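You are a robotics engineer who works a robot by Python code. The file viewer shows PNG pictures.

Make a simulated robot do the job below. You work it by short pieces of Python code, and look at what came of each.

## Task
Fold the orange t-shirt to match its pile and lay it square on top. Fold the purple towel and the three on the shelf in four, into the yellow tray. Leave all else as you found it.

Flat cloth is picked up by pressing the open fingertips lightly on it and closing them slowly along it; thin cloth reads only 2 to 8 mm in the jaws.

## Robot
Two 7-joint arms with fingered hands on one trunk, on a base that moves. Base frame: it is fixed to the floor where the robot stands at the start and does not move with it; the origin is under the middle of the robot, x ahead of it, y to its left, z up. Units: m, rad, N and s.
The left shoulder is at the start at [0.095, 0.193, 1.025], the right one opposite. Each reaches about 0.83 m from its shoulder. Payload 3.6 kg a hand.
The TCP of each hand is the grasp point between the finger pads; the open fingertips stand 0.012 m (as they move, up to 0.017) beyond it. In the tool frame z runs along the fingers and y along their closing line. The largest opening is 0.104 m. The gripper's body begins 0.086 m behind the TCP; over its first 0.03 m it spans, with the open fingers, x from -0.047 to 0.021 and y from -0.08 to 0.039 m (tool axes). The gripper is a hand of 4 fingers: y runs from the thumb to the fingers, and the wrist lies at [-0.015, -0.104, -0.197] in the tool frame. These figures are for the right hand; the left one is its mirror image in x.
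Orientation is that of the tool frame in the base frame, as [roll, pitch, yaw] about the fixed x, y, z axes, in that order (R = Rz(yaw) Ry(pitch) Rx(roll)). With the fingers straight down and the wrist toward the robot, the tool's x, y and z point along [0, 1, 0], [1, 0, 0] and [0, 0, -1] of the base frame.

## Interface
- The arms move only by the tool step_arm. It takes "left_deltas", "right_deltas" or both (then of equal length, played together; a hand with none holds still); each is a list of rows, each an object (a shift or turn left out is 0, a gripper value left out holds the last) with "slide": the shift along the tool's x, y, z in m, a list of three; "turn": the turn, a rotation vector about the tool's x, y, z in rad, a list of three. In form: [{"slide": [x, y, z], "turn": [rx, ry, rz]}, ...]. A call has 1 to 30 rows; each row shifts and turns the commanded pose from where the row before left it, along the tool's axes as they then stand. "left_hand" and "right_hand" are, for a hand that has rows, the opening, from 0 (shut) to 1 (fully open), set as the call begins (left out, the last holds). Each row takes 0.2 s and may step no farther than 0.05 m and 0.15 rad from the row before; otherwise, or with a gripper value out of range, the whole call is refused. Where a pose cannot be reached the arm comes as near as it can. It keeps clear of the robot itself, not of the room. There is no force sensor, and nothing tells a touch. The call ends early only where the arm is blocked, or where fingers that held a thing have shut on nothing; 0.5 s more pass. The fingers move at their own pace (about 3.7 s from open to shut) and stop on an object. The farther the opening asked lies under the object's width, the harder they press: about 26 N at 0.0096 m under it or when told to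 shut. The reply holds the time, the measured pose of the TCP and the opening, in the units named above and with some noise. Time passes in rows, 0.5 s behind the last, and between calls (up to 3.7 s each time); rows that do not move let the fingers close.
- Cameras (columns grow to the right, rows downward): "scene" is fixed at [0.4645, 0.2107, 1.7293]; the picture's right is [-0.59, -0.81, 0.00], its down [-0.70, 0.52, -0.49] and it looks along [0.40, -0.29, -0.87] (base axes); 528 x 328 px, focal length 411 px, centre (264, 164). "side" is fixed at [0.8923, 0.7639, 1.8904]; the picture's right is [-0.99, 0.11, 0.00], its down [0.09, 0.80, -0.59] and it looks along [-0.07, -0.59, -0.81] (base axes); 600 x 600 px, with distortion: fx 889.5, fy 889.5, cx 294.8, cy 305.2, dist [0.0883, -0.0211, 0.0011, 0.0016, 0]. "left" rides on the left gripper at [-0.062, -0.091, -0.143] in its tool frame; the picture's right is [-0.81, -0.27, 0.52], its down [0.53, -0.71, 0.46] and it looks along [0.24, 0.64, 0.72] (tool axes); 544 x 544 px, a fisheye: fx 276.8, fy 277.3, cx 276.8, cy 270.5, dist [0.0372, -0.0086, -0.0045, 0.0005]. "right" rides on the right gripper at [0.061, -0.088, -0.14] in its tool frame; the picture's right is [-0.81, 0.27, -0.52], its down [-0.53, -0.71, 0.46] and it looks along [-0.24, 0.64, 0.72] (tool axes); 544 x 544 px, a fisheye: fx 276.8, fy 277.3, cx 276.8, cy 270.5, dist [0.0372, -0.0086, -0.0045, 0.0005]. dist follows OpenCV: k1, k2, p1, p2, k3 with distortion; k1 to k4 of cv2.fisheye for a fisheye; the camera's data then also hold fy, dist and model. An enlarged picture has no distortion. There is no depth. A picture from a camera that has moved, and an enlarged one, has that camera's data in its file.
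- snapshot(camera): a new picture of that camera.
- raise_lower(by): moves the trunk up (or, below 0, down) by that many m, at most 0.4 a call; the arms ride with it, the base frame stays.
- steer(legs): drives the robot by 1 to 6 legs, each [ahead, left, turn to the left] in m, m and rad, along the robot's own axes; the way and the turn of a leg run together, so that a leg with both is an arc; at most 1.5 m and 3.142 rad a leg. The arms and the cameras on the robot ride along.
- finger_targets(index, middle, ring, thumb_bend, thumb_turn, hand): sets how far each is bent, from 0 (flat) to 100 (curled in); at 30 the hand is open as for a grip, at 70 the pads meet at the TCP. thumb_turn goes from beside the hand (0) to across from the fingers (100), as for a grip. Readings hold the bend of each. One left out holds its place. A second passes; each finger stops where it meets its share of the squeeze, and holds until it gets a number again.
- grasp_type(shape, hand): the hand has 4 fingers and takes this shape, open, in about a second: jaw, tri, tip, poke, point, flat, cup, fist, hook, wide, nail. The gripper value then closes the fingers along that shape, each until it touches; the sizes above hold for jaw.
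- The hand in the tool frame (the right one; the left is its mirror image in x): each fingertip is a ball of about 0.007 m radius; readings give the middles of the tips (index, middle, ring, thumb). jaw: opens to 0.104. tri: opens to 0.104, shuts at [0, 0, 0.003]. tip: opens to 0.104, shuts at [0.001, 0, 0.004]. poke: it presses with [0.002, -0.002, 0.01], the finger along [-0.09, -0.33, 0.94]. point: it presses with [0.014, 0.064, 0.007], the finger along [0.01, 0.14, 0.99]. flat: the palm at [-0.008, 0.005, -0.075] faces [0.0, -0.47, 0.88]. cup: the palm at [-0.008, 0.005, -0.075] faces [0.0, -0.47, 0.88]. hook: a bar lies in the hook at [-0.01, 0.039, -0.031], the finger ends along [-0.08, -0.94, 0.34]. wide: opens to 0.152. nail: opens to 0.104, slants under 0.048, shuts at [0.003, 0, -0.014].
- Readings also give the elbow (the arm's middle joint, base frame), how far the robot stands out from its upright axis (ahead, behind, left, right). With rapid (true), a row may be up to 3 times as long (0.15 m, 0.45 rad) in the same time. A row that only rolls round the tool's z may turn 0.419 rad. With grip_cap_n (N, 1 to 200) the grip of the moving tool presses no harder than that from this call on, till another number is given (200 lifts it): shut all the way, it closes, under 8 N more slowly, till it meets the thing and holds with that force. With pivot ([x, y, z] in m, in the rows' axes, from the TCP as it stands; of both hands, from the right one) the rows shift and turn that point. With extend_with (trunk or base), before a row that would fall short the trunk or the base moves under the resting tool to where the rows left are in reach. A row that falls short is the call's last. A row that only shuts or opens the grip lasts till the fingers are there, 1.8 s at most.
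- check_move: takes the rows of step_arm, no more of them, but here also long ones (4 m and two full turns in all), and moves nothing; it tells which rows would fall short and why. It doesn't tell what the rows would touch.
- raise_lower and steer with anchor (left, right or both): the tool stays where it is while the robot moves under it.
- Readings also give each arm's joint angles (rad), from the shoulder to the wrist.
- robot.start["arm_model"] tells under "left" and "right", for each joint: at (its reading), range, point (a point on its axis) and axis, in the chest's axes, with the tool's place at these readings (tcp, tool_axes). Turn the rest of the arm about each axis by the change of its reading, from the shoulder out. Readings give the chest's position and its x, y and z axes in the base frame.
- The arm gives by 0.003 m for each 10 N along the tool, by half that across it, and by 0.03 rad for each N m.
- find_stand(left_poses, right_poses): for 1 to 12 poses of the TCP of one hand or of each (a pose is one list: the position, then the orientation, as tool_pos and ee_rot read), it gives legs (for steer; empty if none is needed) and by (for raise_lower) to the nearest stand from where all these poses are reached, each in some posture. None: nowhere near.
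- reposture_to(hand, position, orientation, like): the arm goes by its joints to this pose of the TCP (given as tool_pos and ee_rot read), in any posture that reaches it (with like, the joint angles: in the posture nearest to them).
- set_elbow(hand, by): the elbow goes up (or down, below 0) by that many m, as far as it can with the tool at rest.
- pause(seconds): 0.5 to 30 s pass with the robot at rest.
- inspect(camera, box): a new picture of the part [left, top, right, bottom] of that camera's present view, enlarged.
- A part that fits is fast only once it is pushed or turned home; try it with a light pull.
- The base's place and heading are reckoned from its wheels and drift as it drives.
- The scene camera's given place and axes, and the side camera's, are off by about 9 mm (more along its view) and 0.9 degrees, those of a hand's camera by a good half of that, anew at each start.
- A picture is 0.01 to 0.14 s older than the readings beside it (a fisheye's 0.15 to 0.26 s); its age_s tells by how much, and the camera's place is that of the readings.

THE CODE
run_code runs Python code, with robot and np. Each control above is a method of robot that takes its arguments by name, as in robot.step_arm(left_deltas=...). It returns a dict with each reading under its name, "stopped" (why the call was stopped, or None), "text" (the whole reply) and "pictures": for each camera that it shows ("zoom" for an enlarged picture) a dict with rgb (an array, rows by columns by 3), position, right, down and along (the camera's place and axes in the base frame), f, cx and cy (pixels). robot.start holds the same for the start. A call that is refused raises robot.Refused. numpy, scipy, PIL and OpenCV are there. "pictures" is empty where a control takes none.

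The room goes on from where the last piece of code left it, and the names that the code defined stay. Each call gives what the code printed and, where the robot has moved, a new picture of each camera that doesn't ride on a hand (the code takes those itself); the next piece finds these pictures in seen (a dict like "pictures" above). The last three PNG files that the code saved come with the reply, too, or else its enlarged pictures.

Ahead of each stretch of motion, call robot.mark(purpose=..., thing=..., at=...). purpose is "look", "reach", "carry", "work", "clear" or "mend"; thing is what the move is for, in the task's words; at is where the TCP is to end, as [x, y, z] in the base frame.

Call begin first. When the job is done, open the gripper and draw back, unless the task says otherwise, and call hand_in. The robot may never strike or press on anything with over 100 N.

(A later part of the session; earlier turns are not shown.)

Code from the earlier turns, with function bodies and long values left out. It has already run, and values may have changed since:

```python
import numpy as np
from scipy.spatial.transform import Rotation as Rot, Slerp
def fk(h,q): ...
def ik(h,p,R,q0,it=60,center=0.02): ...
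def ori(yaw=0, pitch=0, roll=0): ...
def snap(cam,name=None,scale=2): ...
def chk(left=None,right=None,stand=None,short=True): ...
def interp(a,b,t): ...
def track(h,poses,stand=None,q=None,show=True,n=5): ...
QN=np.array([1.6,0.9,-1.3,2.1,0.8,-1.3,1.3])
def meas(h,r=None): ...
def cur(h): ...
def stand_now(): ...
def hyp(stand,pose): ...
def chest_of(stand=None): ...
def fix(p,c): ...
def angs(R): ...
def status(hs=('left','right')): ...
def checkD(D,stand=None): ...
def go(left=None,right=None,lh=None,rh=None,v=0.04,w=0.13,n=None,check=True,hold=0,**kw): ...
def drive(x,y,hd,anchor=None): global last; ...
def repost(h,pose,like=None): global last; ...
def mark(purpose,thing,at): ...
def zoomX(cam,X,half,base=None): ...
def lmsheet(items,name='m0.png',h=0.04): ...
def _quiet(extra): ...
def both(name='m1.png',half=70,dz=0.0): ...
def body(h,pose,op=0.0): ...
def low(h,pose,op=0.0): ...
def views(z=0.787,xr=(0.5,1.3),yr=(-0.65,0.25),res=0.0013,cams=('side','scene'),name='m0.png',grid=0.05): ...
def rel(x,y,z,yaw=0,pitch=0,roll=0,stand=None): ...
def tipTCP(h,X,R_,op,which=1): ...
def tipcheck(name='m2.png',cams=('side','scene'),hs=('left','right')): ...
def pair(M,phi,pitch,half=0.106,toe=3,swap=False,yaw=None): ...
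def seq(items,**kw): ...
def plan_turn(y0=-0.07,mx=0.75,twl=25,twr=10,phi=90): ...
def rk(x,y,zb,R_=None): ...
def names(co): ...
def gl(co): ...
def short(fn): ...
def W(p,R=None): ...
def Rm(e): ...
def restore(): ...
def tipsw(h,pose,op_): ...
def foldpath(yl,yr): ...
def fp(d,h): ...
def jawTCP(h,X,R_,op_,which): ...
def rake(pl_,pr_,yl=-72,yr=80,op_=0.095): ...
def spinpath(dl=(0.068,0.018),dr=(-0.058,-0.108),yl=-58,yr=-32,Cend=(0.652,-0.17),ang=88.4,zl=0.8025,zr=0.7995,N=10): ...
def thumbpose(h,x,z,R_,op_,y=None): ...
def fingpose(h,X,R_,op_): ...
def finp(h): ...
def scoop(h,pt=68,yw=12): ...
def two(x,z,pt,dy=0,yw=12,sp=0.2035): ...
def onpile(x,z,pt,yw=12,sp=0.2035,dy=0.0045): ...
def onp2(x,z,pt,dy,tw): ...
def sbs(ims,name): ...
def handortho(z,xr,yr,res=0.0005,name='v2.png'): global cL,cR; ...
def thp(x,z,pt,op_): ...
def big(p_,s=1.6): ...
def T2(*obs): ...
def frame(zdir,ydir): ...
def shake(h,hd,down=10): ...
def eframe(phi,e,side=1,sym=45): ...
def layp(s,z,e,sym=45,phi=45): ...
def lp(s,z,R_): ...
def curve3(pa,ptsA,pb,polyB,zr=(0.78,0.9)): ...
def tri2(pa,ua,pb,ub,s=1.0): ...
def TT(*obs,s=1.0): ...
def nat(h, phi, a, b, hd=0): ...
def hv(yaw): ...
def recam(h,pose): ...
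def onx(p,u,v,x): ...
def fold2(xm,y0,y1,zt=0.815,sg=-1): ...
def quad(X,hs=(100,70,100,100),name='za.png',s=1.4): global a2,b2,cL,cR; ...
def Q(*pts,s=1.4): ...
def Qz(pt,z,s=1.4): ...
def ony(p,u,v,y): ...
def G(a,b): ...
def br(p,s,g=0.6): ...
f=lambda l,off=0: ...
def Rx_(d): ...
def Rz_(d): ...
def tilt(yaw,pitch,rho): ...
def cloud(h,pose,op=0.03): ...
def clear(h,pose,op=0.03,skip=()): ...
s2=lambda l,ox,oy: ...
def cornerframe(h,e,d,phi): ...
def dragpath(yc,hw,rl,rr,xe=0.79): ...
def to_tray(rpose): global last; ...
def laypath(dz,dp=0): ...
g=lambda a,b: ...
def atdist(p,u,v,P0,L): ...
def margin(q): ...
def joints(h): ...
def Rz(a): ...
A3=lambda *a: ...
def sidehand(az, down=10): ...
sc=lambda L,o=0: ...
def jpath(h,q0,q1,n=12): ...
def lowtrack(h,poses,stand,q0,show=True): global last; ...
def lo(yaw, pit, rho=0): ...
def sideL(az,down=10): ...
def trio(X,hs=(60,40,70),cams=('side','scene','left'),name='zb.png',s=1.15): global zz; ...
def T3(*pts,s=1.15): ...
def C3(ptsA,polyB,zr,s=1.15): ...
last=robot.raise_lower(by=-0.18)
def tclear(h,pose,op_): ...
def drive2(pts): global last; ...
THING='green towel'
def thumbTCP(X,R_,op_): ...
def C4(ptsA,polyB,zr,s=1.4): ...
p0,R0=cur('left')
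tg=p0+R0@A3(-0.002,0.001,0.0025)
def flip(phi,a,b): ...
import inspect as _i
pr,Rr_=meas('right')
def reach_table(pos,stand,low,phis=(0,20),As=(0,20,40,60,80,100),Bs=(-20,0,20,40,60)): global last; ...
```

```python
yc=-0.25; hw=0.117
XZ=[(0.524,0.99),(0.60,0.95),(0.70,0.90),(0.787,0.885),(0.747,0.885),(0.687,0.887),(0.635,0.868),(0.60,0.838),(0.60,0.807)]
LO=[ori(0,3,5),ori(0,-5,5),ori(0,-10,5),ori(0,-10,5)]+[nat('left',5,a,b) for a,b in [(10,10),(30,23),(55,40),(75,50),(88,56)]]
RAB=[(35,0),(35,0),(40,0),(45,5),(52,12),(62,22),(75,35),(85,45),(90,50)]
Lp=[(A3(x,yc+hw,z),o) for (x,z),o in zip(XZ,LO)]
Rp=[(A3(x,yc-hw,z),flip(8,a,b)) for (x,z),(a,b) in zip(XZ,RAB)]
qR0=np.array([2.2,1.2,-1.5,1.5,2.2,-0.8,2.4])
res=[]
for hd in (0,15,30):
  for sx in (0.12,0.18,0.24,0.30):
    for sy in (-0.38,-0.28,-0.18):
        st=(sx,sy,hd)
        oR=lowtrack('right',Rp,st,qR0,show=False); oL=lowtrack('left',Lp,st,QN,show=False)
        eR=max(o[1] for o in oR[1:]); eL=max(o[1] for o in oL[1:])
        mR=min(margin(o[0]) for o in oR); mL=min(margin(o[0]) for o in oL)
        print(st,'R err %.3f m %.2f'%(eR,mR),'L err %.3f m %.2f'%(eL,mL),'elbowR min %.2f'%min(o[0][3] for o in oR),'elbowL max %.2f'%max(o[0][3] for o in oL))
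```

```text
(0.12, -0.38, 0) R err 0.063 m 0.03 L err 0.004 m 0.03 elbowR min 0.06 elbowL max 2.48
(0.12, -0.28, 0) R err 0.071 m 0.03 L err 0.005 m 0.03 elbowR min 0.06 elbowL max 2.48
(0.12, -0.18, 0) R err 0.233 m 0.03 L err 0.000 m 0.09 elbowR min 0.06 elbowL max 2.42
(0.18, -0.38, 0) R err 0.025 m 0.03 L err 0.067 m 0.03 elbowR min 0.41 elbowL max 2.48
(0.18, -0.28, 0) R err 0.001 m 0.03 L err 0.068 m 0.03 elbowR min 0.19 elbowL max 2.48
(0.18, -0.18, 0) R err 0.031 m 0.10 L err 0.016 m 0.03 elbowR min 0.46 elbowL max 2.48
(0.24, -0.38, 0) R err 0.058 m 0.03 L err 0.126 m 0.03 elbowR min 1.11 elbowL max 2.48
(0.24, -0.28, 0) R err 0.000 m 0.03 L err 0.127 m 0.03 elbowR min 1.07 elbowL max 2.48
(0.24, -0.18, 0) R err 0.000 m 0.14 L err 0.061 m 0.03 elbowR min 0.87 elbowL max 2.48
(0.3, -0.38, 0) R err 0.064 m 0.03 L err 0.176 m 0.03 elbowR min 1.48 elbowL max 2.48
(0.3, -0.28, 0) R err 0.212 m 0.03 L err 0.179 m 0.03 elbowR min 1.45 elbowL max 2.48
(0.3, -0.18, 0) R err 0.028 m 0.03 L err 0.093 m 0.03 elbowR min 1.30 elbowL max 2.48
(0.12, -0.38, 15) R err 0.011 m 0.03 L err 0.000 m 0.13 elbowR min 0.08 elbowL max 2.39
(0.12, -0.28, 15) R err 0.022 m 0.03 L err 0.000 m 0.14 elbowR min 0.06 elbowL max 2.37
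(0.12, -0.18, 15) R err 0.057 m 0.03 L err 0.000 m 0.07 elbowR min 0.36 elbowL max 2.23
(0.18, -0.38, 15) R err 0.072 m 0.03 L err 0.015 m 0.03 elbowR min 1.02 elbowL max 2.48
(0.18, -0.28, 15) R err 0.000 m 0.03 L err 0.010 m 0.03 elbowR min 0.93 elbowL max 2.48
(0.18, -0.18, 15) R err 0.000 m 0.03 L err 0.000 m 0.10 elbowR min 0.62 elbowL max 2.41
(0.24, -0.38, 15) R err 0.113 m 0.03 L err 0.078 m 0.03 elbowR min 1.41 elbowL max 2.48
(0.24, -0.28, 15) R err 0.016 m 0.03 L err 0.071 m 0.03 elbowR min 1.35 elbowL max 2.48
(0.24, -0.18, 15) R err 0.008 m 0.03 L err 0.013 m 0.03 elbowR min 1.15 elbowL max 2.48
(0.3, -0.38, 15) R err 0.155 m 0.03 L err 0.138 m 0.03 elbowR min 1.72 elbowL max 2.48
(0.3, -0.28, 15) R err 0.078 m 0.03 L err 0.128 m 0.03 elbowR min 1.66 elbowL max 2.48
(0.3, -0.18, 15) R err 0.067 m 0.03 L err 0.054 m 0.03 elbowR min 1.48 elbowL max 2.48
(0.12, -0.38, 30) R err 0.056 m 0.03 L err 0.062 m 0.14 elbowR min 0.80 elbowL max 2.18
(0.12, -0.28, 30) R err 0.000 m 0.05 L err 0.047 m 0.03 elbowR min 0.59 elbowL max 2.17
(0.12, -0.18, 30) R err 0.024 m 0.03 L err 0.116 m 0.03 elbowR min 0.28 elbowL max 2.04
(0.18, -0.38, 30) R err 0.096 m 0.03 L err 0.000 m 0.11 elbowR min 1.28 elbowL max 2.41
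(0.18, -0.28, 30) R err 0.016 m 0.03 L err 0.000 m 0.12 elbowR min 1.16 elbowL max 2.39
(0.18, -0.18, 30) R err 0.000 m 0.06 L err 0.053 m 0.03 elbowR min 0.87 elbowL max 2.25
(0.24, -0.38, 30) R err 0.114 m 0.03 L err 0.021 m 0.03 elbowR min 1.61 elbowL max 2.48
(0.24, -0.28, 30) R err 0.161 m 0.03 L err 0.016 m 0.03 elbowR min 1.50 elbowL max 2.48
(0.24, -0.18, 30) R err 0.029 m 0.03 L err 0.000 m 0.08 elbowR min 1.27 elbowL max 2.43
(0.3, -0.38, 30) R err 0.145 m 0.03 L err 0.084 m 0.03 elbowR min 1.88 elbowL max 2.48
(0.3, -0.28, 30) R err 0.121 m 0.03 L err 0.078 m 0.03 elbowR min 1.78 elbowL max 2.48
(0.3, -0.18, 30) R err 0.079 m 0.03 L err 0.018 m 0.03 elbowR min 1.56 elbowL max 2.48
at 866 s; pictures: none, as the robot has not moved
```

```python
def flipz(az,a,b,up=0): return Rz_(az-90)@Rot.from_rotvec([np.radians(up),0,0]).as_matrix()@flip(0,a,b)
print(angs(flipz(70,85,40)),angs(flipz(65,80,5)))
Lp=[(A3(0.662,-0.335,1.025),ori(27,3,-45)),(A3(0.68,-0.262,1.115),ori(18,6,-20)),(A3(0.70,-0.25,1.19),ori(20,10,3)),(A3(0.70,-0.25,1.225),ori(28,12,22))]
Rp=[(A3(0.71,-0.455,1.20),flipz(110,88,50)),(A3(0.70,-0.47,1.15),flipz(95,85,32)),(A3(0.675,-0.44,1.085),flipz(80,82,16)),(A3(0.655,-0.345,1.025),flipz(68,80,3))]
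for l,r in zip(Lp,Rp): print(round(np.linalg.norm(l[0]-r[0]),3),np.round(angs(r[1])))
print(chk(Lp,Rp))
track('left',Lp,None,joints('left')); track('right',Rp,None,joints('right'))
def handgap(pl,pr,ol=0.005,or_=0.005):
    a=cloud('left',pl,ol); b=cloud('right',pr,or_)
    return min((round(float(np.linalg.norm(p-q)-r-s),3),k,m) for k,(p,r) in a.items() for m,(q,s) in b.items())
for l,r in zip(Lp,Rp): print(handgap(l,r))
```

```text
[-115.92994349  -49.74086216   -7.75079719] [-178.25979464  -78.83104719  -63.69751365]
0.218 [-72. -40.  -3.]
0.212 [-93. -58.  -9.]
0.219 [-126.  -72.  -27.]
0.226 [175. -80. -73.]
left hand would fall short: row 1, 2, 3, 4 (row 1: joint 5 at its end (1 is at the shoulder); short by 0.03 m and 0.105 rad; another posture of the arm reaches the last pose)
left [ 0.66 -0.34  1.02] err 0.054 [-0.06 -0.23 -0.34  2.28  2.83  1.15 -2.25] elbow [ 0.23 -0.22  1.01] wrist [ 0.48 -0.26  1.14]
left [ 0.68 -0.26  1.12] err 0.042 [ 0.47 -0.3  -0.18  2.33  2.83  1.86 -2.78] elbow [ 0.38 -0.24  1.04] wrist [ 0.54 -0.22  1.28]
left [ 0.7  -0.25  1.19] err 0.026 [ 0.75 -0.37 -0.32  2.1   2.37  1.98 -2.97] elbow [ 0.45 -0.26  1.09] wrist [ 0.57 -0.3   1.35]
left [ 0.7  -0.25  1.23] err 0.071 [ 0.86 -0.37 -0.44  1.82  2.05  1.98 -2.97] elbow [ 0.47 -0.26  1.11] wrist [ 0.61 -0.36  1.35]
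right [ 0.71 -0.46  1.2 ] err 0.000 [ 1.95  0.69 -1.58  1.55  1.82 -1.72  2.1 ] elbow [ 0.51 -0.7   1.37] wrist [ 0.72 -0.5   1.42]
right [ 0.7  -0.47  1.15] err 0.000 [ 1.68  0.9  -1.42  1.63  1.9  -1.54  2.25] elbow [ 0.48 -0.75  1.31] wrist [ 0.71 -0.58  1.34]
right [ 0.68 -0.44  1.08] err 0.000 [ 1.31  1.06 -1.29  1.87  1.87 -1.12  2.46] elbow [ 0.43 -0.78  1.25] wrist [ 0.65 -0.6   1.24]
right [ 0.66 -0.34  1.02] err 0.000 [ 0.92  0.92 -1.19  2.03  1.42 -0.69  2.88] elbow [ 0.42 -0.76  1.17] wrist [ 0.59 -0.52  1.14]
(0.171, 'cam', 'ring')
(0.185, 'index', 'thumb')
(0.177, 'cam', 'cuff')
(0.146, 'cam', 'wrist')
at 866 s; pictures: scene, side
```

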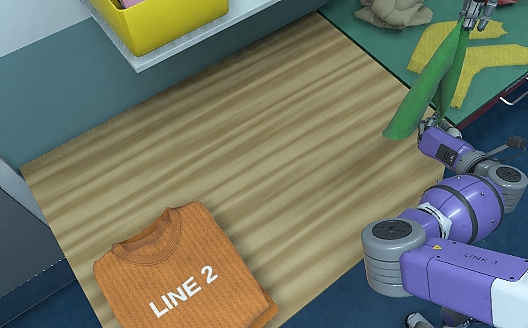

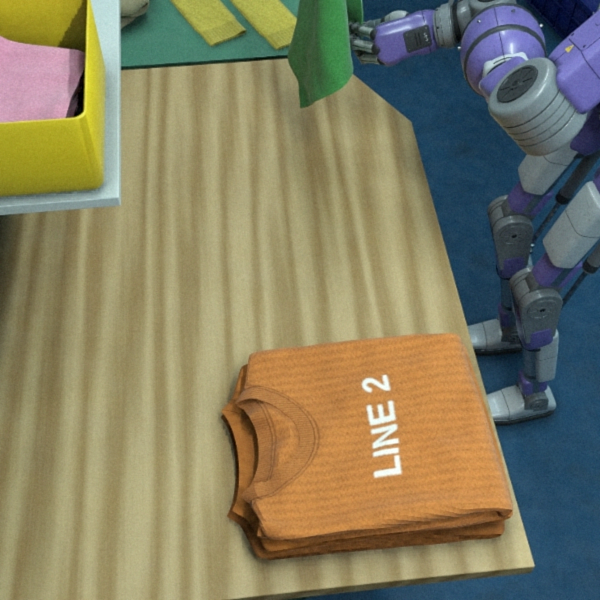

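```python
c,A=chest_of()
qL0=joints('left')
for pos,o in [((0.70,-0.25,1.225),ori(28,12,22)),((0.70,-0.22,1.225),ori(20,12,15)),((0.70,-0.22,1.225),ori(0,12,20)),((0.70,-0.22,1.225),ori(40,12,0))]:
    q1,e,P=ik('left',A.T@(A3(*pos)-c),A.T@o,np.array([1.9,0.6,-1.5,1.6,1.6,-1.3,1.0]),it=100)
    print(pos,np.round(angs(o)),e,q1.round(2),margin(q1))
q1,e,P=ik('left',A.T@(A3(0.70,-0.23,1.225)-c),A.T@ori(22,12,18),np.array([1.9,0.6,-1.5,1.6,1.6,-1.3,1.0]),it=100)
JP=jpath('left',qL0,q1,12)
pr0=cur('right')[0]
for p,R_ in JP: print(p.round(3),np.round(angs(R_)),round(np.linalg.norm(p-pr0),3))
print(chk(JP,None))
```

```text
(0.7, -0.25, 1.225) [28. 12. 22.] 9.678269035079818e-05 [ 2.17  0.24 -1.84  1.8   1.29 -1.97  1.77] 0.03228733052462318
(0.7, -0.22, 1.225) [20. 12. 15.] 0.0001640410014635878 [ 2.15  0.48 -1.77  2.03  1.15 -1.86  1.71] 0.14542346344607915
(0.7, -0.22, 1.225) [ 0. 12. 20.] 8.772831255987146e-05 [ 2.13  0.59 -1.74  2.16  1.03 -1.72  1.42] 0.2912758430230009
(0.7, -0.22, 1.225) [40. 12. -0.] 0.0002230722310863677 [ 2.13  0.49 -1.74  2.02  1.19 -1.92  2.09] 0.08401045683186203
[ 0.665 -0.486  1.041] [ 23.  -1. -79.] 0.182
[ 0.642 -0.527  1.096] [  7.   1. -87.] 0.161
[ 0.604 -0.554  1.133] [-10.   3. -89.] 0.177
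[ 0.561 -0.563  1.148] [-26.   3. -85.] 0.207
[ 0.526 -0.556  1.142] [-39.  -0. -77.] 0.232
[ 0.507 -0.533  1.123] [-47.  -7. -66.] 0.244
[ 0.511 -0.498  1.1  ] [-48. -16. -53.] 0.239
[ 0.535 -0.452  1.083] [-41. -24. -36.] 0.22
[ 0.577 -0.399  1.083] [-26. -26. -16.] 0.192
[ 0.625 -0.342  1.107] [ -8. -20.   2.] 0.168
[ 0.67  -0.284  1.155] [ 7. -6. 14.] 0.171
[ 0.7   -0.23   1.225] [22. 12. 18.] 0.211
every row is in reach
at 866 s; pictures: scene, side
```

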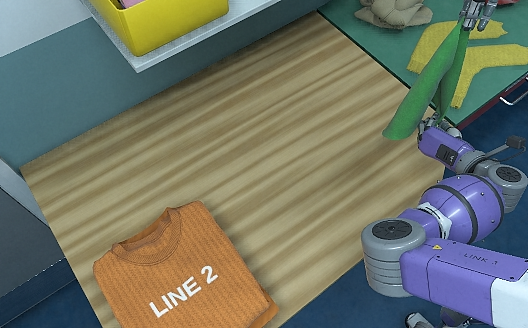

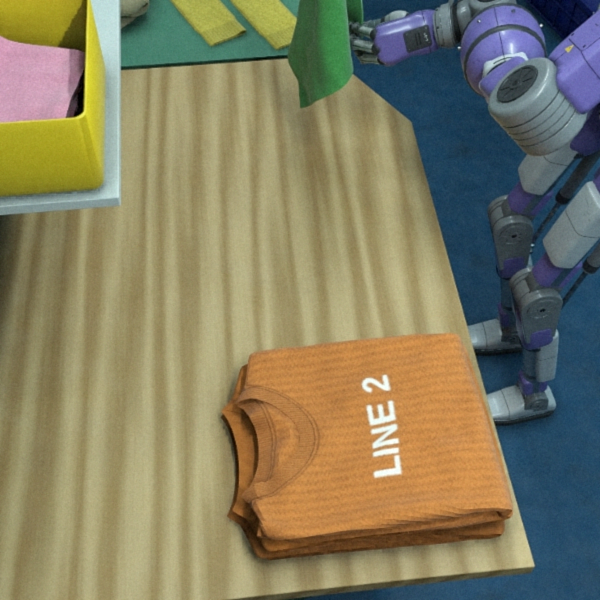

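```python
Rp=[(A3(0.71,-0.44,1.20),flipz(112,88,52)),(A3(0.705,-0.425,1.165),flipz(102,86,40)),(A3(0.70,-0.44,1.125),flipz(92,84,28)),(A3(0.678,-0.41,1.085),flipz(80,82,16)),(A3(0.658,-0.318,1.027),flipz(70,80,6))]
for az2,dn2 in [(-80,35),(-88,35),(-95,35),(-88,45)]:
    Lp=[(A3(0.655,-0.335,1.02),sideL((-53+az2)/2,28)),(A3(0.67,-0.235,1.07),sideL(az2,dn2)),(A3(0.69,-0.22,1.15),ori(0,3,-30)),(A3(0.70,-0.22,1.2),ori(10,8,-5)),(A3(0.70,-0.22,1.225),ori(18,12,15))]
    print(az2,dn2,[round(np.linalg.norm(l[0]-r[0]),3) for l,r in zip(Lp,Rp)],chk(Lp,Rp))
```

```text
-80 35 [np.float64(0.216), np.float64(0.215), np.float64(0.222), np.float64(0.223), np.float64(0.225)] left hand would fall short: row 3, 4, 5 (row 3: joint 3, 5 at its end (1 is at the shoulder); short by 0.071 m and 0.401 rad; another posture of the arm reaches the last pose)
-88 35 [np.float64(0.216), np.float64(0.215), np.float64(0.222), np.float64(0.223), np.float64(0.225)] left hand would fall short: row 3, 4, 5 (row 3: joint 3, 5 at its end (1 is at the shoulder); short by 0.065 m and 0.349 rad; another posture of the arm reaches the last pose)
-95 35 [np.float64(0.216), np.float64(0.215), np.float64(0.222), np.float64(0.223), np.float64(0.225)] left hand would fall short: row 3, 4, 5 (row 3: joint 3, 5 at its end (1 is at the shoulder); short by 0.06 m and 0.314 rad; another posture of the arm reaches the last pose)
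-88 45 [np.float64(0.216), np.float64(0.215), np.float64(0.222), np.float64(0.223), np.float64(0.225)] left hand would fall short: row 2, 3, 4, 5 (row 2: joint 3, 5 at its end (1 is at the shoulder); short by 0.016 m and 0.07 rad; another posture of the arm reaches the last pose)
at 866 s; pictures: scene, side
```

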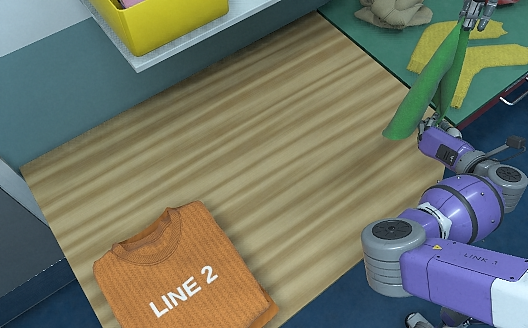

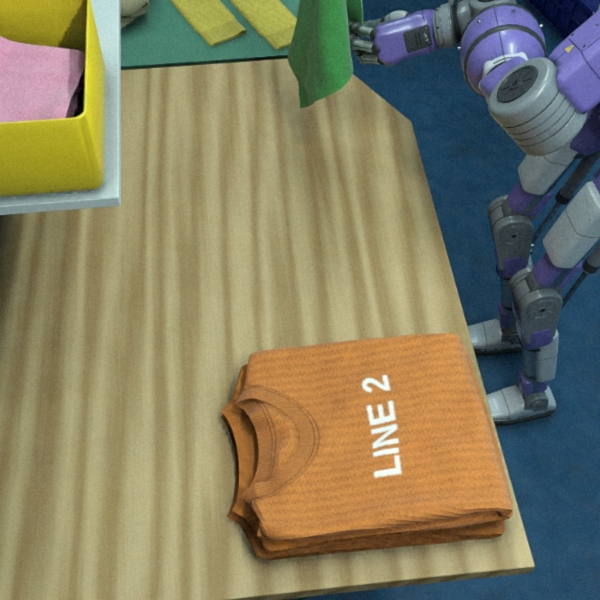

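```python
from scipy.optimize import least_squares
def wpath(h,qs,ps,ts,n=12,stand=None):
    c,A=chest_of(stand); out=[]; qs=np.array(qs); ps=np.array(ps)
    for t in np.linspace(0,1,n+1)[1:]:
        qr=np.array([np.interp(t,ts[0],qs[:,j]) for j in range(7)]); p=np.array([np.interp(t,ts[1],ps[:,j]) for j in range(3)])
        def f_(x):
            q=np.r_[x,qr[4:]]; return np.r_[100*(c+A@fk(h,q)[0]-p),0.3*(x-qr[:4])]
        x=least_squares(f_,qr[:4]).x; q=np.r_[x,qr[4:]]; o_=fk(h,q); out.append((c+A@o_[0],A@o_[1],q))
    return out
q1,e,P=ik('left',A.T@(A3(0.70,-0.22,1.225)-c),A.T@ori(18,12,15),np.array([1.9,0.6,-1.5,1.6,1.6,-1.3,1.0]),it=100)
qm=np.array([1.15,1.2,-1.55,1.98,2.04,-0.09,0.32])
WP=wpath('left',[qL0,qm,q1],[cur('left')[0],(0.655,-0.335,1.02),(0.67,-0.24,1.08),(0.69,-0.22,1.16),(0.70,-0.22,1.225)],([0,0.45,1],[0,0.22,0.45,0.72,1]),n=12)
for p,R_,q in WP: print(p.round(3),np.round(angs(R_)),q.round(2))
Lp=[(p,R_) for p,R_,q in WP]
print(chk(Lp,None))
```

```text
[ 0.661 -0.395  0.992] [ 28.  -3. -71.] [ 1.04  0.56 -1.8   2.03  2.58  1.17 -0.05]
[ 0.657 -0.359  1.009] [ 20.  -3. -74.] [ 1.04  0.76 -1.76  2.08  2.46  0.88  0.04]
[ 0.657 -0.323  1.028] [ 12.  -0. -74.] [ 1.06  0.94 -1.71  2.1   2.34  0.6   0.12]
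[ 0.662 -0.288  1.05 ] [  4.   3. -71.] [ 1.11  1.08 -1.63  2.08  2.21  0.31  0.2 ]
[ 0.668 -0.254  1.071] [ -4.   5. -64.] [ 1.17  1.18 -1.54  2.05  2.09  0.02  0.29]
[ 0.674 -0.236  1.095] [-10.   3. -57.] [ 1.3   1.2  -1.51  2.01  1.96 -0.25  0.44]
[ 0.68 -0.23  1.12] [-14.  -2. -49.] [ 1.48  1.17 -1.52  1.99  1.82 -0.52  0.65]
[ 0.686 -0.224  1.144] [-13.  -8. -39.] [ 1.67  1.11 -1.54  1.98  1.68 -0.78  0.86]
[ 0.691 -0.22   1.167] [ -8. -11. -25.] [ 1.84  1.   -1.58  1.98  1.55 -1.05  1.06]
[ 0.694 -0.22   1.186] [  1. -10. -10.] [ 1.99  0.85 -1.63  2.    1.41 -1.31  1.27]
[ 0.697 -0.22   1.206] [10. -2.  5.] [ 2.1   0.68 -1.7   2.03  1.27 -1.58  1.48]
[ 0.7   -0.22   1.225] [18. 12. 15.] [ 2.15  0.5  -1.77  2.05  1.14 -1.84  1.68]
every row is in reach
at 866 s; pictures: scene, side
```

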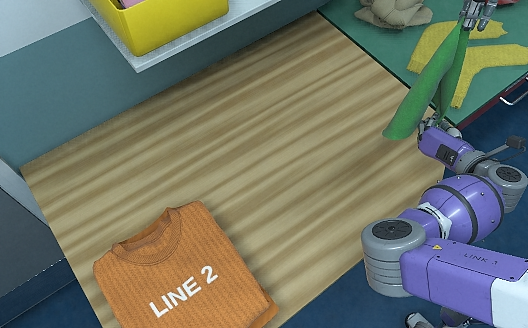

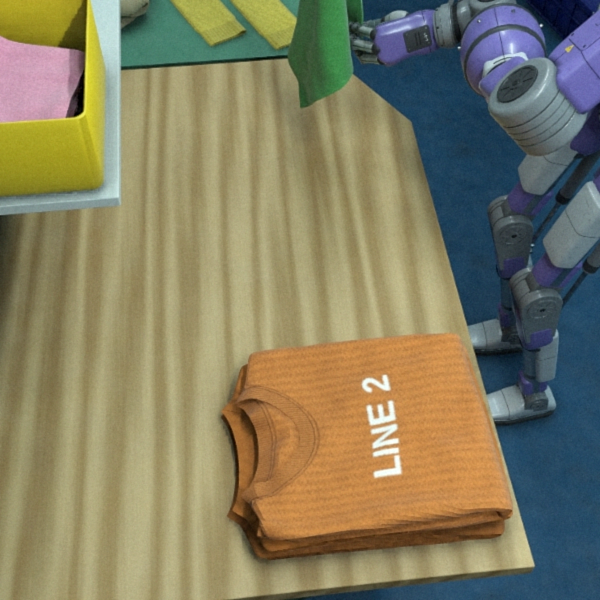

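```python
ang=[76,62,48,35,24,13,3,-8,-20,-33,-47,-62]
dx=[0.05,0.05,0.048,0.043,0.036,0.03,0.02,0.01,-0.003,-0.016,-0.03,-0.042]
dist=[0.226,0.218,0.215,0.215,0.218,0.22,0.222,0.222,0.222,0.222,0.222,0.222]
r0=cur('right')[1]; rE=flipz(70,80,6); rM=flipz(95,85,32)
Rp=[]
for i,(l,a_,x_,d_) in enumerate(zip(Lp,ang,dx,dist)):
    r_=np.sqrt(d_**2-x_**2); p=l[0]+A3(x_,-r_*np.cos(np.radians(a_)),r_*np.sin(np.radians(a_)))
    t=(i+1)/12
    o=interp((p,r0),(p,rM),t/0.58)[1] if t<0.58 else interp((p,rM),(p,rE),(t-0.58)/0.42)[1]
    Rp.append((p,o))
print([r[0].round(3) for r in Rp]); print([handgap(l,r)[0] for l,r in zip(Lp,Rp)])
s_=chk(Lp,Rp); print(s_)
if s_.startswith('every'):
    mark('work',THING,Lp[-1][0])
    go(left=Lp[:8],right=Rp[:8],v=0.025,w=0.11)
    status()
    snap('left');snap('right')
    quad((0.70,-0.33,1.03),(150,90,200,200),'za.png')
```

```text
[array([ 0.711, -0.449,  1.206]), array([ 0.707, -0.458,  1.197]), array([ 0.705, -0.463,  1.184]), array([ 0.705, -0.461,  1.17 ]), array([ 0.704, -0.45 ,  1.159]), array([ 0.704, -0.449,  1.144]), array([ 0.7  , -0.451,  1.131]), array([ 0.696, -0.444,  1.113]), array([ 0.688, -0.429,  1.091]), array([ 0.678, -0.406,  1.066]), array([ 0.667, -0.37 ,  1.045]), array([ 0.658, -0.322,  1.033])]
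[0.197, 0.19, 0.188, 0.186, 0.187, 0.188, 0.189, 0.189, 0.189, 0.19, 0.191, 0.15]
every row is in reach
t 869.9 stopped None stand [ 0.252 -0.334 -0.172] trunk [-0.532, 0.005]
  left [ 0.6856 -0.2227  1.1445] [-12.7  -7.8 -38.7] err [-0.5  1.3  0.3] open 0.0 bend [70.0, 71.0, 72.0, 70.0, 100.0] tipz [1.1382 1.1292 1.1204 1.1354] q [ 1.53  1.11 -1.38  1.98  1.64 -0.84  0.87] elb [0.42 0.13 1.29]
  right [ 0.6955 -0.4422  1.1141] [-100.4  -63.1  -11.7] err [-0.6  1.4  0.8] open 0.0 bend [71.0, 71.0, 72.0, 70.0, 100.0] tipz [1.1032 1.1028 1.11   1.1134] q [ 1.82  0.92 -1.76  1.71  2.04 -1.2   2.28] elb [ 0.47 -0.76  1.33]
at 871 s; pictures: scene, side, za.png
```

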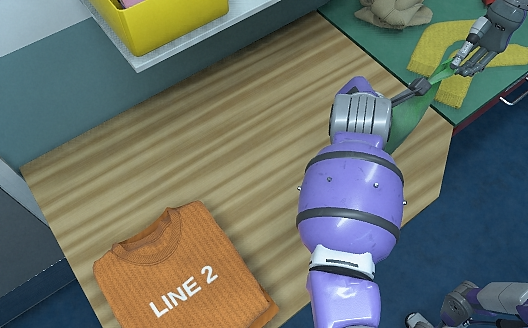

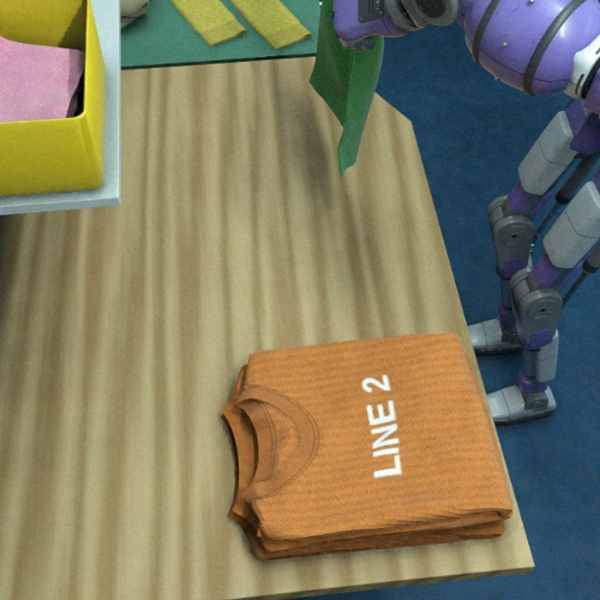

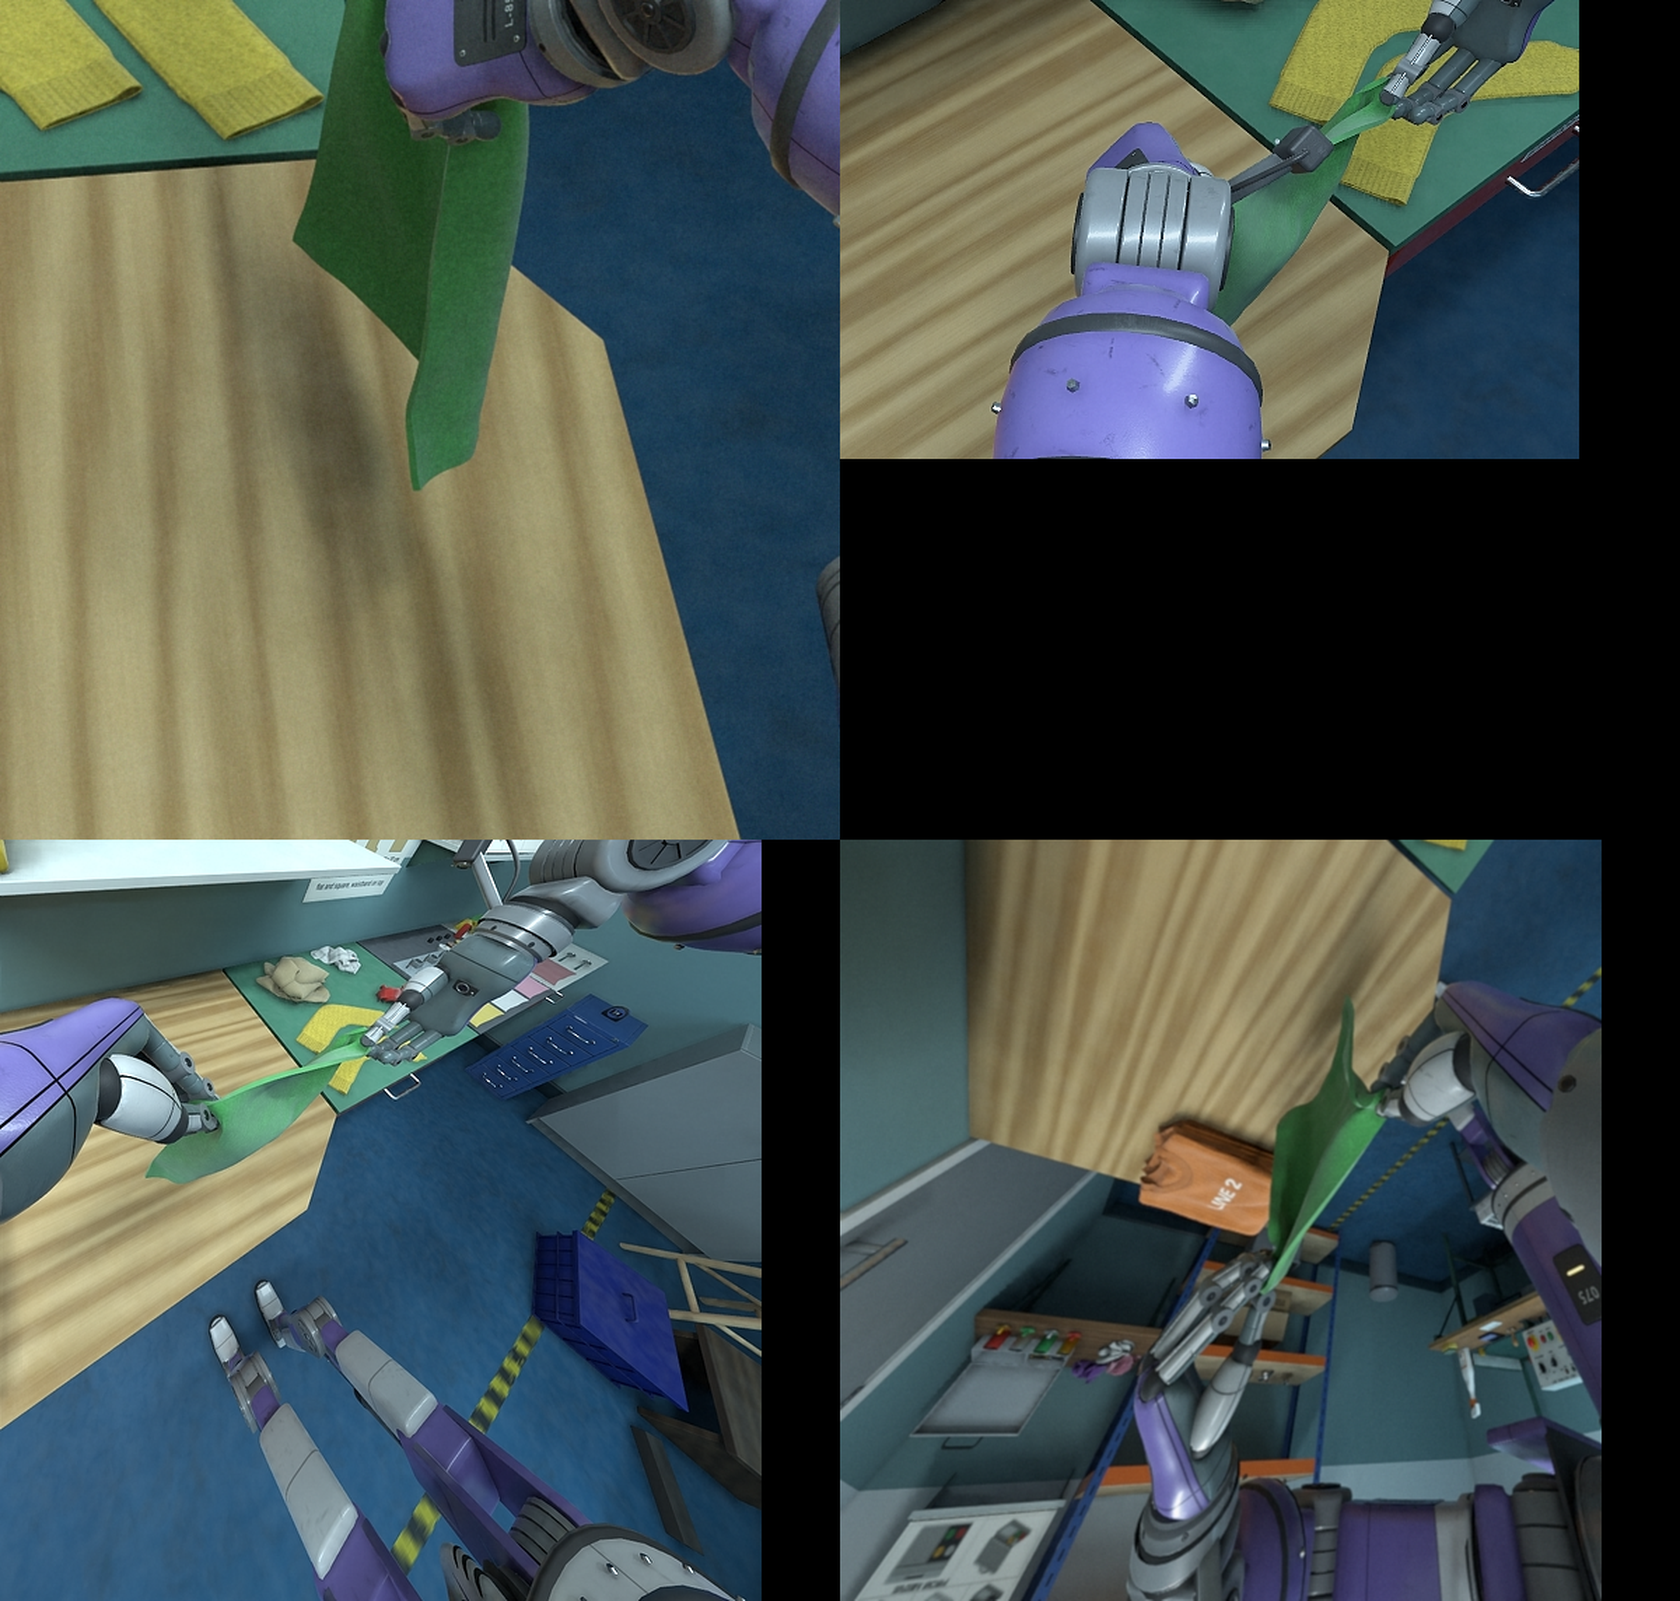

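```python
def paths(yc,RAB,ph=0):
    Lp=[(A3(x,yc+hw,z),o) for (x,z),o in zip(XZ,LO)]
    Rp=[(A3(x,yc-hw,z),flip(ph,a,b)) for (x,z),(a,b) in zip(XZ,RAB)]
    return Lp,Rp
RAB=[(72,22),(72,22),(72,24),(75,28),(80,32),(85,38),(88,44),(90,48),(90,50)]
Lq,Rq=paths(-0.25,RAB)
qR0=joints('right'); qL1=np.array([1.9,0.6,-1.5,1.6,1.6,-1.3,1.0])
for hd in (0,10,20):
  for sx in (0.10,0.13,0.16,0.19):
    for sy in (-0.28,-0.22,-0.16):
        st=(sx,sy,hd)
        oR=lowtrack('right',Rq,st,qR0,show=False); oL=lowtrack('left',Lq,st,QN,show=False)
        eR=max(o[1] for o in oR[1:]); eL=max(o[1] for o in oL[1:])
        mR=min(margin(o[0]) for o in oR); mL=min(margin(o[0]) for o in oL)
        print(st,'R err %.3f m %.2f'%(eR,mR),'L err %.3f m %.2f'%(eL,mL),'elbowR min %.2f'%min(o[0][3] for o in oR),'elbowL %.2f..%.2f'%(min(o[0][3] for o in oL),max(o[0][3] for o in oL)))
```

```text
(0.1, -0.28, 0) R err 0.053 m 0.24 L err 0.000 m 0.03 elbowR min 0.40 elbowL 1.08..2.48
(0.1, -0.22, 0) R err 0.059 m 0.03 L err 0.000 m 0.08 elbowR min 0.06 elbowL 1.01..2.43
(0.1, -0.16, 0) R err 0.074 m 0.15 L err 0.000 m 0.19 elbowR min 0.19 elbowL 0.87..2.32
(0.13, -0.28, 0) R err 0.018 m 0.24 L err 0.016 m 0.03 elbowR min 0.39 elbowL 1.29..2.48
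(0.13, -0.22, 0) R err 0.245 m 0.03 L err 0.000 m 0.03 elbowR min 0.06 elbowL 1.23..2.48
(0.13, -0.16, 0) R err 0.037 m 0.15 L err 0.000 m 0.11 elbowR min 0.36 elbowL 1.12..2.40
(0.16, -0.28, 0) R err 0.000 m 0.22 L err 0.047 m 0.03 elbowR min 0.67 elbowL 1.46..2.48
(0.16, -0.22, 0) R err 0.000 m 0.25 L err 0.023 m 0.03 elbowR min 0.59 elbowL 1.41..2.48
(0.16, -0.16, 0) R err 0.000 m 0.17 L err 0.000 m 0.03 elbowR min 0.30 elbowL 1.31..2.48
(0.19, -0.28, 0) R err 0.000 m 0.14 L err 0.078 m 0.03 elbowR min 0.99 elbowL 1.62..2.48
(0.19, -0.22, 0) R err 0.000 m 0.27 L err 0.051 m 0.03 elbowR min 0.94 elbowL 1.57..2.48
(0.19, -0.16, 0) R err 0.000 m 0.24 L err 0.009 m 0.03 elbowR min 0.83 elbowL 1.48..2.48
(0.1, -0.28, 10) R err 0.018 m 0.24 L err 0.000 m 0.15 elbowR min 0.44 elbowL 0.74..2.37
(0.1, -0.22, 10) R err 0.246 m 0.03 L err 0.000 m 0.22 elbowR min 0.06 elbowL 0.62..2.30
(0.1, -0.16, 10) R err 0.237 m 0.03 L err 0.002 m 0.03 elbowR min 0.06 elbowL 0.23..2.19
(0.13, -0.28, 10) R err 0.000 m 0.25 L err 0.000 m 0.04 elbowR min 0.69 elbowL 1.03..2.47
(0.13, -0.22, 10) R err 0.000 m 0.24 L err 0.000 m 0.12 elbowR min 0.59 elbowL 0.95..2.40
(0.13, -0.16, 10) R err 0.001 m 0.16 L err 0.000 m 0.23 elbowR min 0.19 elbowL 0.80..2.28
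(0.16, -0.28, 10) R err 0.000 m 0.18 L err 0.008 m 0.03 elbowR min 1.00 elbowL 1.25..2.48
(0.16, -0.22, 10) R err 0.000 m 0.28 L err 0.000 m 0.03 elbowR min 0.94 elbowL 1.18..2.48
(0.16, -0.16, 10) R err 0.000 m 0.21 L err 0.000 m 0.15 elbowR min 0.80 elbowL 1.06..2.37
(0.19, -0.28, 10) R err 0.000 m 0.10 L err 0.040 m 0.03 elbowR min 1.22 elbowL 1.43..2.48
(0.19, -0.22, 10) R err 0.000 m 0.18 L err 0.013 m 0.03 elbowR min 1.17 elbowL 1.37..2.48
(0.19, -0.16, 10) R err 0.000 m 0.24 L err 0.000 m 0.07 elbowR min 1.07 elbowL 1.26..2.45
(0.1, -0.28, 20) R err 0.000 m 0.27 L err 0.024 m 0.14 elbowR min 0.65 elbowL 0.42..2.23
(0.1, -0.22, 20) R err 0.000 m 0.20 L err 0.028 m 0.03 elbowR min 0.49 elbowL 0.36..2.16
(0.1, -0.16, 20) R err 0.013 m 0.12 L err 0.059 m 0.03 elbowR min 0.36 elbowL 0.50..2.06
(0.13, -0.28, 20) R err 0.000 m 0.22 L err 0.000 m 0.17 elbowR min 0.97 elbowL 0.66..2.34
(0.13, -0.22, 20) R err 0.000 m 0.25 L err 0.000 m 0.07 elbowR min 0.89 elbowL 0.49..2.27
(0.13, -0.16, 20) R err 0.000 m 0.18 L err 0.023 m 0.03 elbowR min 0.72 elbowL 0.57..2.16
(0.16, -0.28, 20) R err 0.000 m 0.13 L err 0.000 m 0.06 elbowR min 1.20 elbowL 0.98..2.45
(0.16, -0.22, 20) R err 0.000 m 0.21 L err 0.000 m 0.14 elbowR min 1.13 elbowL 0.89..2.37
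(0.16, -0.16, 20) R err 0.000 m 0.23 L err 0.000 m 0.07 elbowR min 1.00 elbowL 0.71..2.25
(0.19, -0.28, 20) R err 0.000 m 0.03 L err 0.001 m 0.03 elbowR min 1.39 elbowL 1.21..2.48
(0.19, -0.22, 20) R err 0.000 m 0.10 L err 0.000 m 0.05 elbowR min 1.33 elbowL 1.13..2.47
(0.19, -0.16, 20) R err 0.000 m 0.16 L err 0.000 m 0.17 elbowR min 1.22 elbowL 1.00..2.34
at 871 s; pictures: none, as the robot has not moved
```

```python
ST=(0.15,-0.19,11.0)
def tostand(pose,st_from,st_to):
    # pose given for robot standing at st_from -> same pose relative to the robot standing at st_to
    Ra=Rz_(st_to[2]-st_from[2]); p=np.array(pose[0],float)
    return Ra@(p-A3(st_from[0],st_from[1],0))+A3(st_to[0],st_to[1],0), Ra@pose[1]
sn=tuple(stand_now()); print(sn)
hw=0.116
Ls=tostand((A3(0.524,-0.25+hw,1.17),ori(0,5,0)),ST,sn); Rs=tostand((A3(0.515,-0.25-hw,1.172),flip(0,72,22)),ST,sn)
print(Ls[0],angs(Ls[1]),Rs[0])
print(chk([Ls],[Rs]))
track('left',[Ls],None,joints('left')); track('right',[Rs],None,joints('right'))
Lq,Rq=paths(-0.25,RAB)
lowtrack('left',Lq,ST,QN); lowtrack('right',Rq,ST,joints('right'));
```

```text
(np.float64(0.2522), np.float64(-0.3338), np.float64(-0.17188733853924698))
[ 0.629963   -0.35132481  1.17      ] [-11.17188734   5.           0.        ] [ 0.57618284 -0.57718471  1.172     ]
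every row is in reach
left [ 0.63 -0.35  1.17] err 0.000 [ 1.79  0.46 -1.47  2.26  0.98 -1.64  1.56] elbow [ 0.55 -0.03  1.34] wrist [ 0.51 -0.31  1.36]
right [ 0.58 -0.58  1.17] err 0.000 [ 1.59  1.48 -1.35  1.96  2.2  -1.54  2.36] elbow [ 0.32 -0.83  1.31] wrist [ 0.59 -0.73  1.34]
left [ 0.52 -0.13  0.99] err 0.000 [ 2.35  0.35 -1.5   2.39  1.17 -1.77  1.77] elbow [0.46 0.15 1.19] wrist [ 0.41 -0.14  1.18]
left [ 0.6  -0.13  0.95] err 0.000 [ 2.21  0.35 -1.53  2.06  1.11 -1.63  1.46] elbow [0.47 0.15 1.15] wrist [ 0.51 -0.14  1.16]
left [ 0.7  -0.13  0.9 ] err 0.000 [ 2.05  0.22 -1.5   1.56  1.04 -1.49  1.11] elbow [0.48 0.11 1.1 ] wrist [ 0.63 -0.14  1.11]
left [ 0.79 -0.13  0.88] err 0.000 [ 1.98  0.01 -1.38  1.02  0.96 -1.37  0.78] elbow [0.5  0.05 1.08] wrist [ 0.72 -0.14  1.1 ]
left [ 0.75 -0.13  0.88] err 0.000 [ 1.83  0.27 -1.3   1.54  0.77 -1.33  1.04] elbow [0.47 0.13 1.04] wrist [ 0.64 -0.1   1.08]
left [ 0.69 -0.13  0.89] err 0.000 [ 1.73  0.39 -1.3   1.92  0.58 -1.44  1.2 ] elbow [0.44 0.16 1.01] wrist [ 0.56 -0.1   1.07]
left [ 0.64 -0.13  0.87] err 0.000 [ 1.55  0.46 -1.32  2.18  0.27 -1.52  1.26] elbow [0.41 0.17 0.97] wrist [ 0.48 -0.1   1.03]
left [ 0.6  -0.13  0.84] err 0.000 [ 1.21  0.48 -1.29  2.29 -0.19 -1.47  1.16] elbow [0.35 0.17 0.9 ] wrist [ 0.42 -0.1   0.97]
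left [ 0.6  -0.13  0.81] err 0.000 [ 0.88  0.44 -1.13  2.22 -0.49 -1.23  1.03] elbow [0.27 0.14 0.85] wrist [ 0.41 -0.1   0.92]
right [ 0.52 -0.37  0.99] err 0.000 [ 1.66  1.67 -1.01  2.16  2.27 -1.49  2.35] elbow [ 0.32 -0.67  1.14] wrist [ 0.56 -0.51  1.16]
right [ 0.6  -0.37  0.95] err 0.000 [ 1.52  1.43 -0.92  1.87  2.12 -1.56  2.29] elbow [ 0.39 -0.65  1.1 ] wrist [ 0.64 -0.51  1.12]
right [ 0.7  -0.37  0.9 ] err 0.000 [ 1.65  1.09 -1.03  1.38  1.93 -1.68  2.13] elbow [ 0.47 -0.59  1.06] wrist [ 0.74 -0.5   1.07]
right [ 0.79 -0.37  0.88] err 0.000 [ 1.83  0.77 -1.1   0.81  1.73 -1.77  1.86] elbow [ 0.53 -0.51  1.06] wrist [ 0.82 -0.49  1.07]
right [ 0.75 -0.37  0.88] err 0.000 [ 1.74  0.98 -1.09  1.27  1.73 -1.65  2.06] elbow [ 0.49 -0.57  1.06] wrist [ 0.77 -0.48  1.08]
right [ 0.69 -0.37  0.89] err 0.000 [ 1.69  1.19 -1.11  1.71  1.68 -1.55  2.26] elbow [ 0.45 -0.61  1.07] wrist [ 0.69 -0.46  1.09]
right [ 0.64 -0.37  0.87] err 0.000 [ 1.61  1.31 -1.11  2.    1.57 -1.5   2.43] elbow [ 0.42 -0.63  1.08] wrist [ 0.63 -0.44  1.08]
right [ 0.6  -0.37  0.84] err 0.000 [ 1.48  1.36 -1.09  2.16  1.43 -1.45  2.54] elbow [ 0.4  -0.64  1.08] wrist [ 0.59 -0.42  1.05]
right [ 0.6  -0.37  0.81] err 0.000 [ 1.37  1.31 -1.06  2.14  1.33 -1.44  2.56] elbow [ 0.4  -0.64  1.06] wrist [ 0.59 -0.41  1.03]
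at 873 s; pictures: scene, side
```

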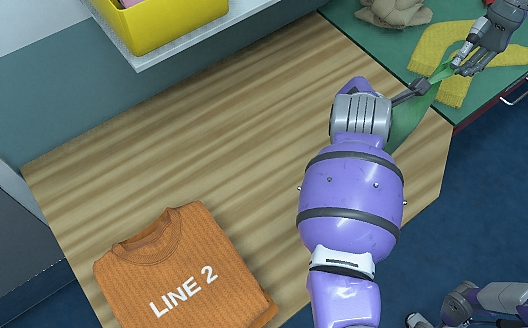

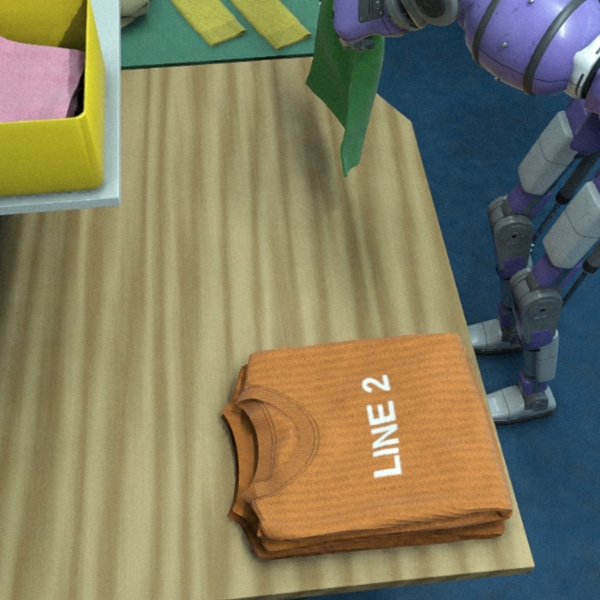

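```python
print(chk([cur('left')],[cur('right')],ST))
mark('carry',THING,[0.524,-0.134,0.99])
drive(0.15,-0.19,11.0,'both')
status()
Ls=(A3(0.524,-0.25+hw,1.17),ori(0,5,0)); Rs=(A3(0.515,-0.25-hw,1.172),flip(0,72,22))
s_=chk([Ls],[Rs]); print(s_)
```

```text
every row is in reach
t 877.1 stopped None stand [ 0.15  -0.186 11.287] trunk [-0.532, 0.004]
  left [ 0.6864 -0.2235  1.1442] [-13.1  -7.9 -38.7] err [0. 0. 0.] open 0.0 bend [70.0, 71.0, 72.0, 70.0, 100.0] tipz [1.1378 1.1289 1.1201 1.1345] q [ 1.6   0.26 -1.41  1.26  1.62 -0.89  0.78] elb [0.41 0.11 1.28]
  right [ 0.6958 -0.443   1.1136] [-100.4  -63.2  -11.5] err [0. 0. 0.] open 0.0 bend [71.0, 71.0, 72.0, 70.0, 100.0] tipz [1.1027 1.1023 1.1095 1.1129] q [ 1.79  1.11 -1.75  1.14  2.12 -1.48  1.77] elb [ 0.41 -0.61  1.32]
every row is in reach
at 877 s; pictures: scene, side
```

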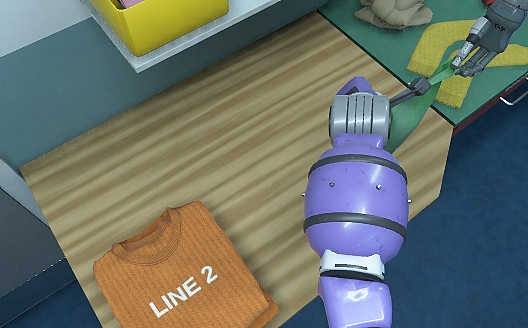

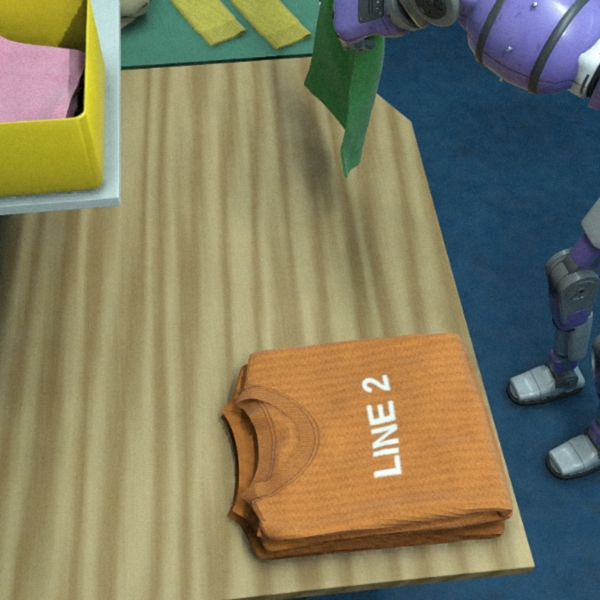

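```python
Ls=(A3(0.518,-0.25+hw,1.17),ori(0,5,0)); Rs=(A3(0.505,-0.25-hw,1.172),flip(0,68,20))
s_=chk([Ls],[Rs]); print(s_)
if s_.startswith('every'):
    go(left=[Ls],right=[Rs],v=0.025,w=0.11)
    status()
    snap('left');snap('right')
    quad((0.53,-0.25,1.02),(150,110,220,220),'za.png')
```

```text
every row is in reach
t 881.0 stopped None stand [ 0.15  -0.186 11.287] trunk [-0.532, 0.004]
  left [ 0.5176 -0.1337  1.17  ] [ 0.2  5.1 -0.1] err [-0.4  0.3  0. ] open 0.0 bend [70.0, 71.0, 72.0, 70.0, 100.0] tipz [1.159  1.16   1.1629 1.1586] q [ 1.99  0.47 -1.65  2.28  1.05 -1.5   1.68] elb [0.38 0.17 1.39]
  right [ 0.5049 -0.3657  1.1727] [-135.8  -60.7  -49.9] err [-0.1  0.3  0.7] open 0.0 bend [71.0, 71.0, 72.0, 70.0, 100.0] tipz [1.1609 1.1653 1.1762 1.173 ] q [ 1.86  1.49 -1.65  1.96  2.28 -1.53  2.35] elb [ 0.31 -0.67  1.31]
at 882 s; pictures: scene, side, za.png
```

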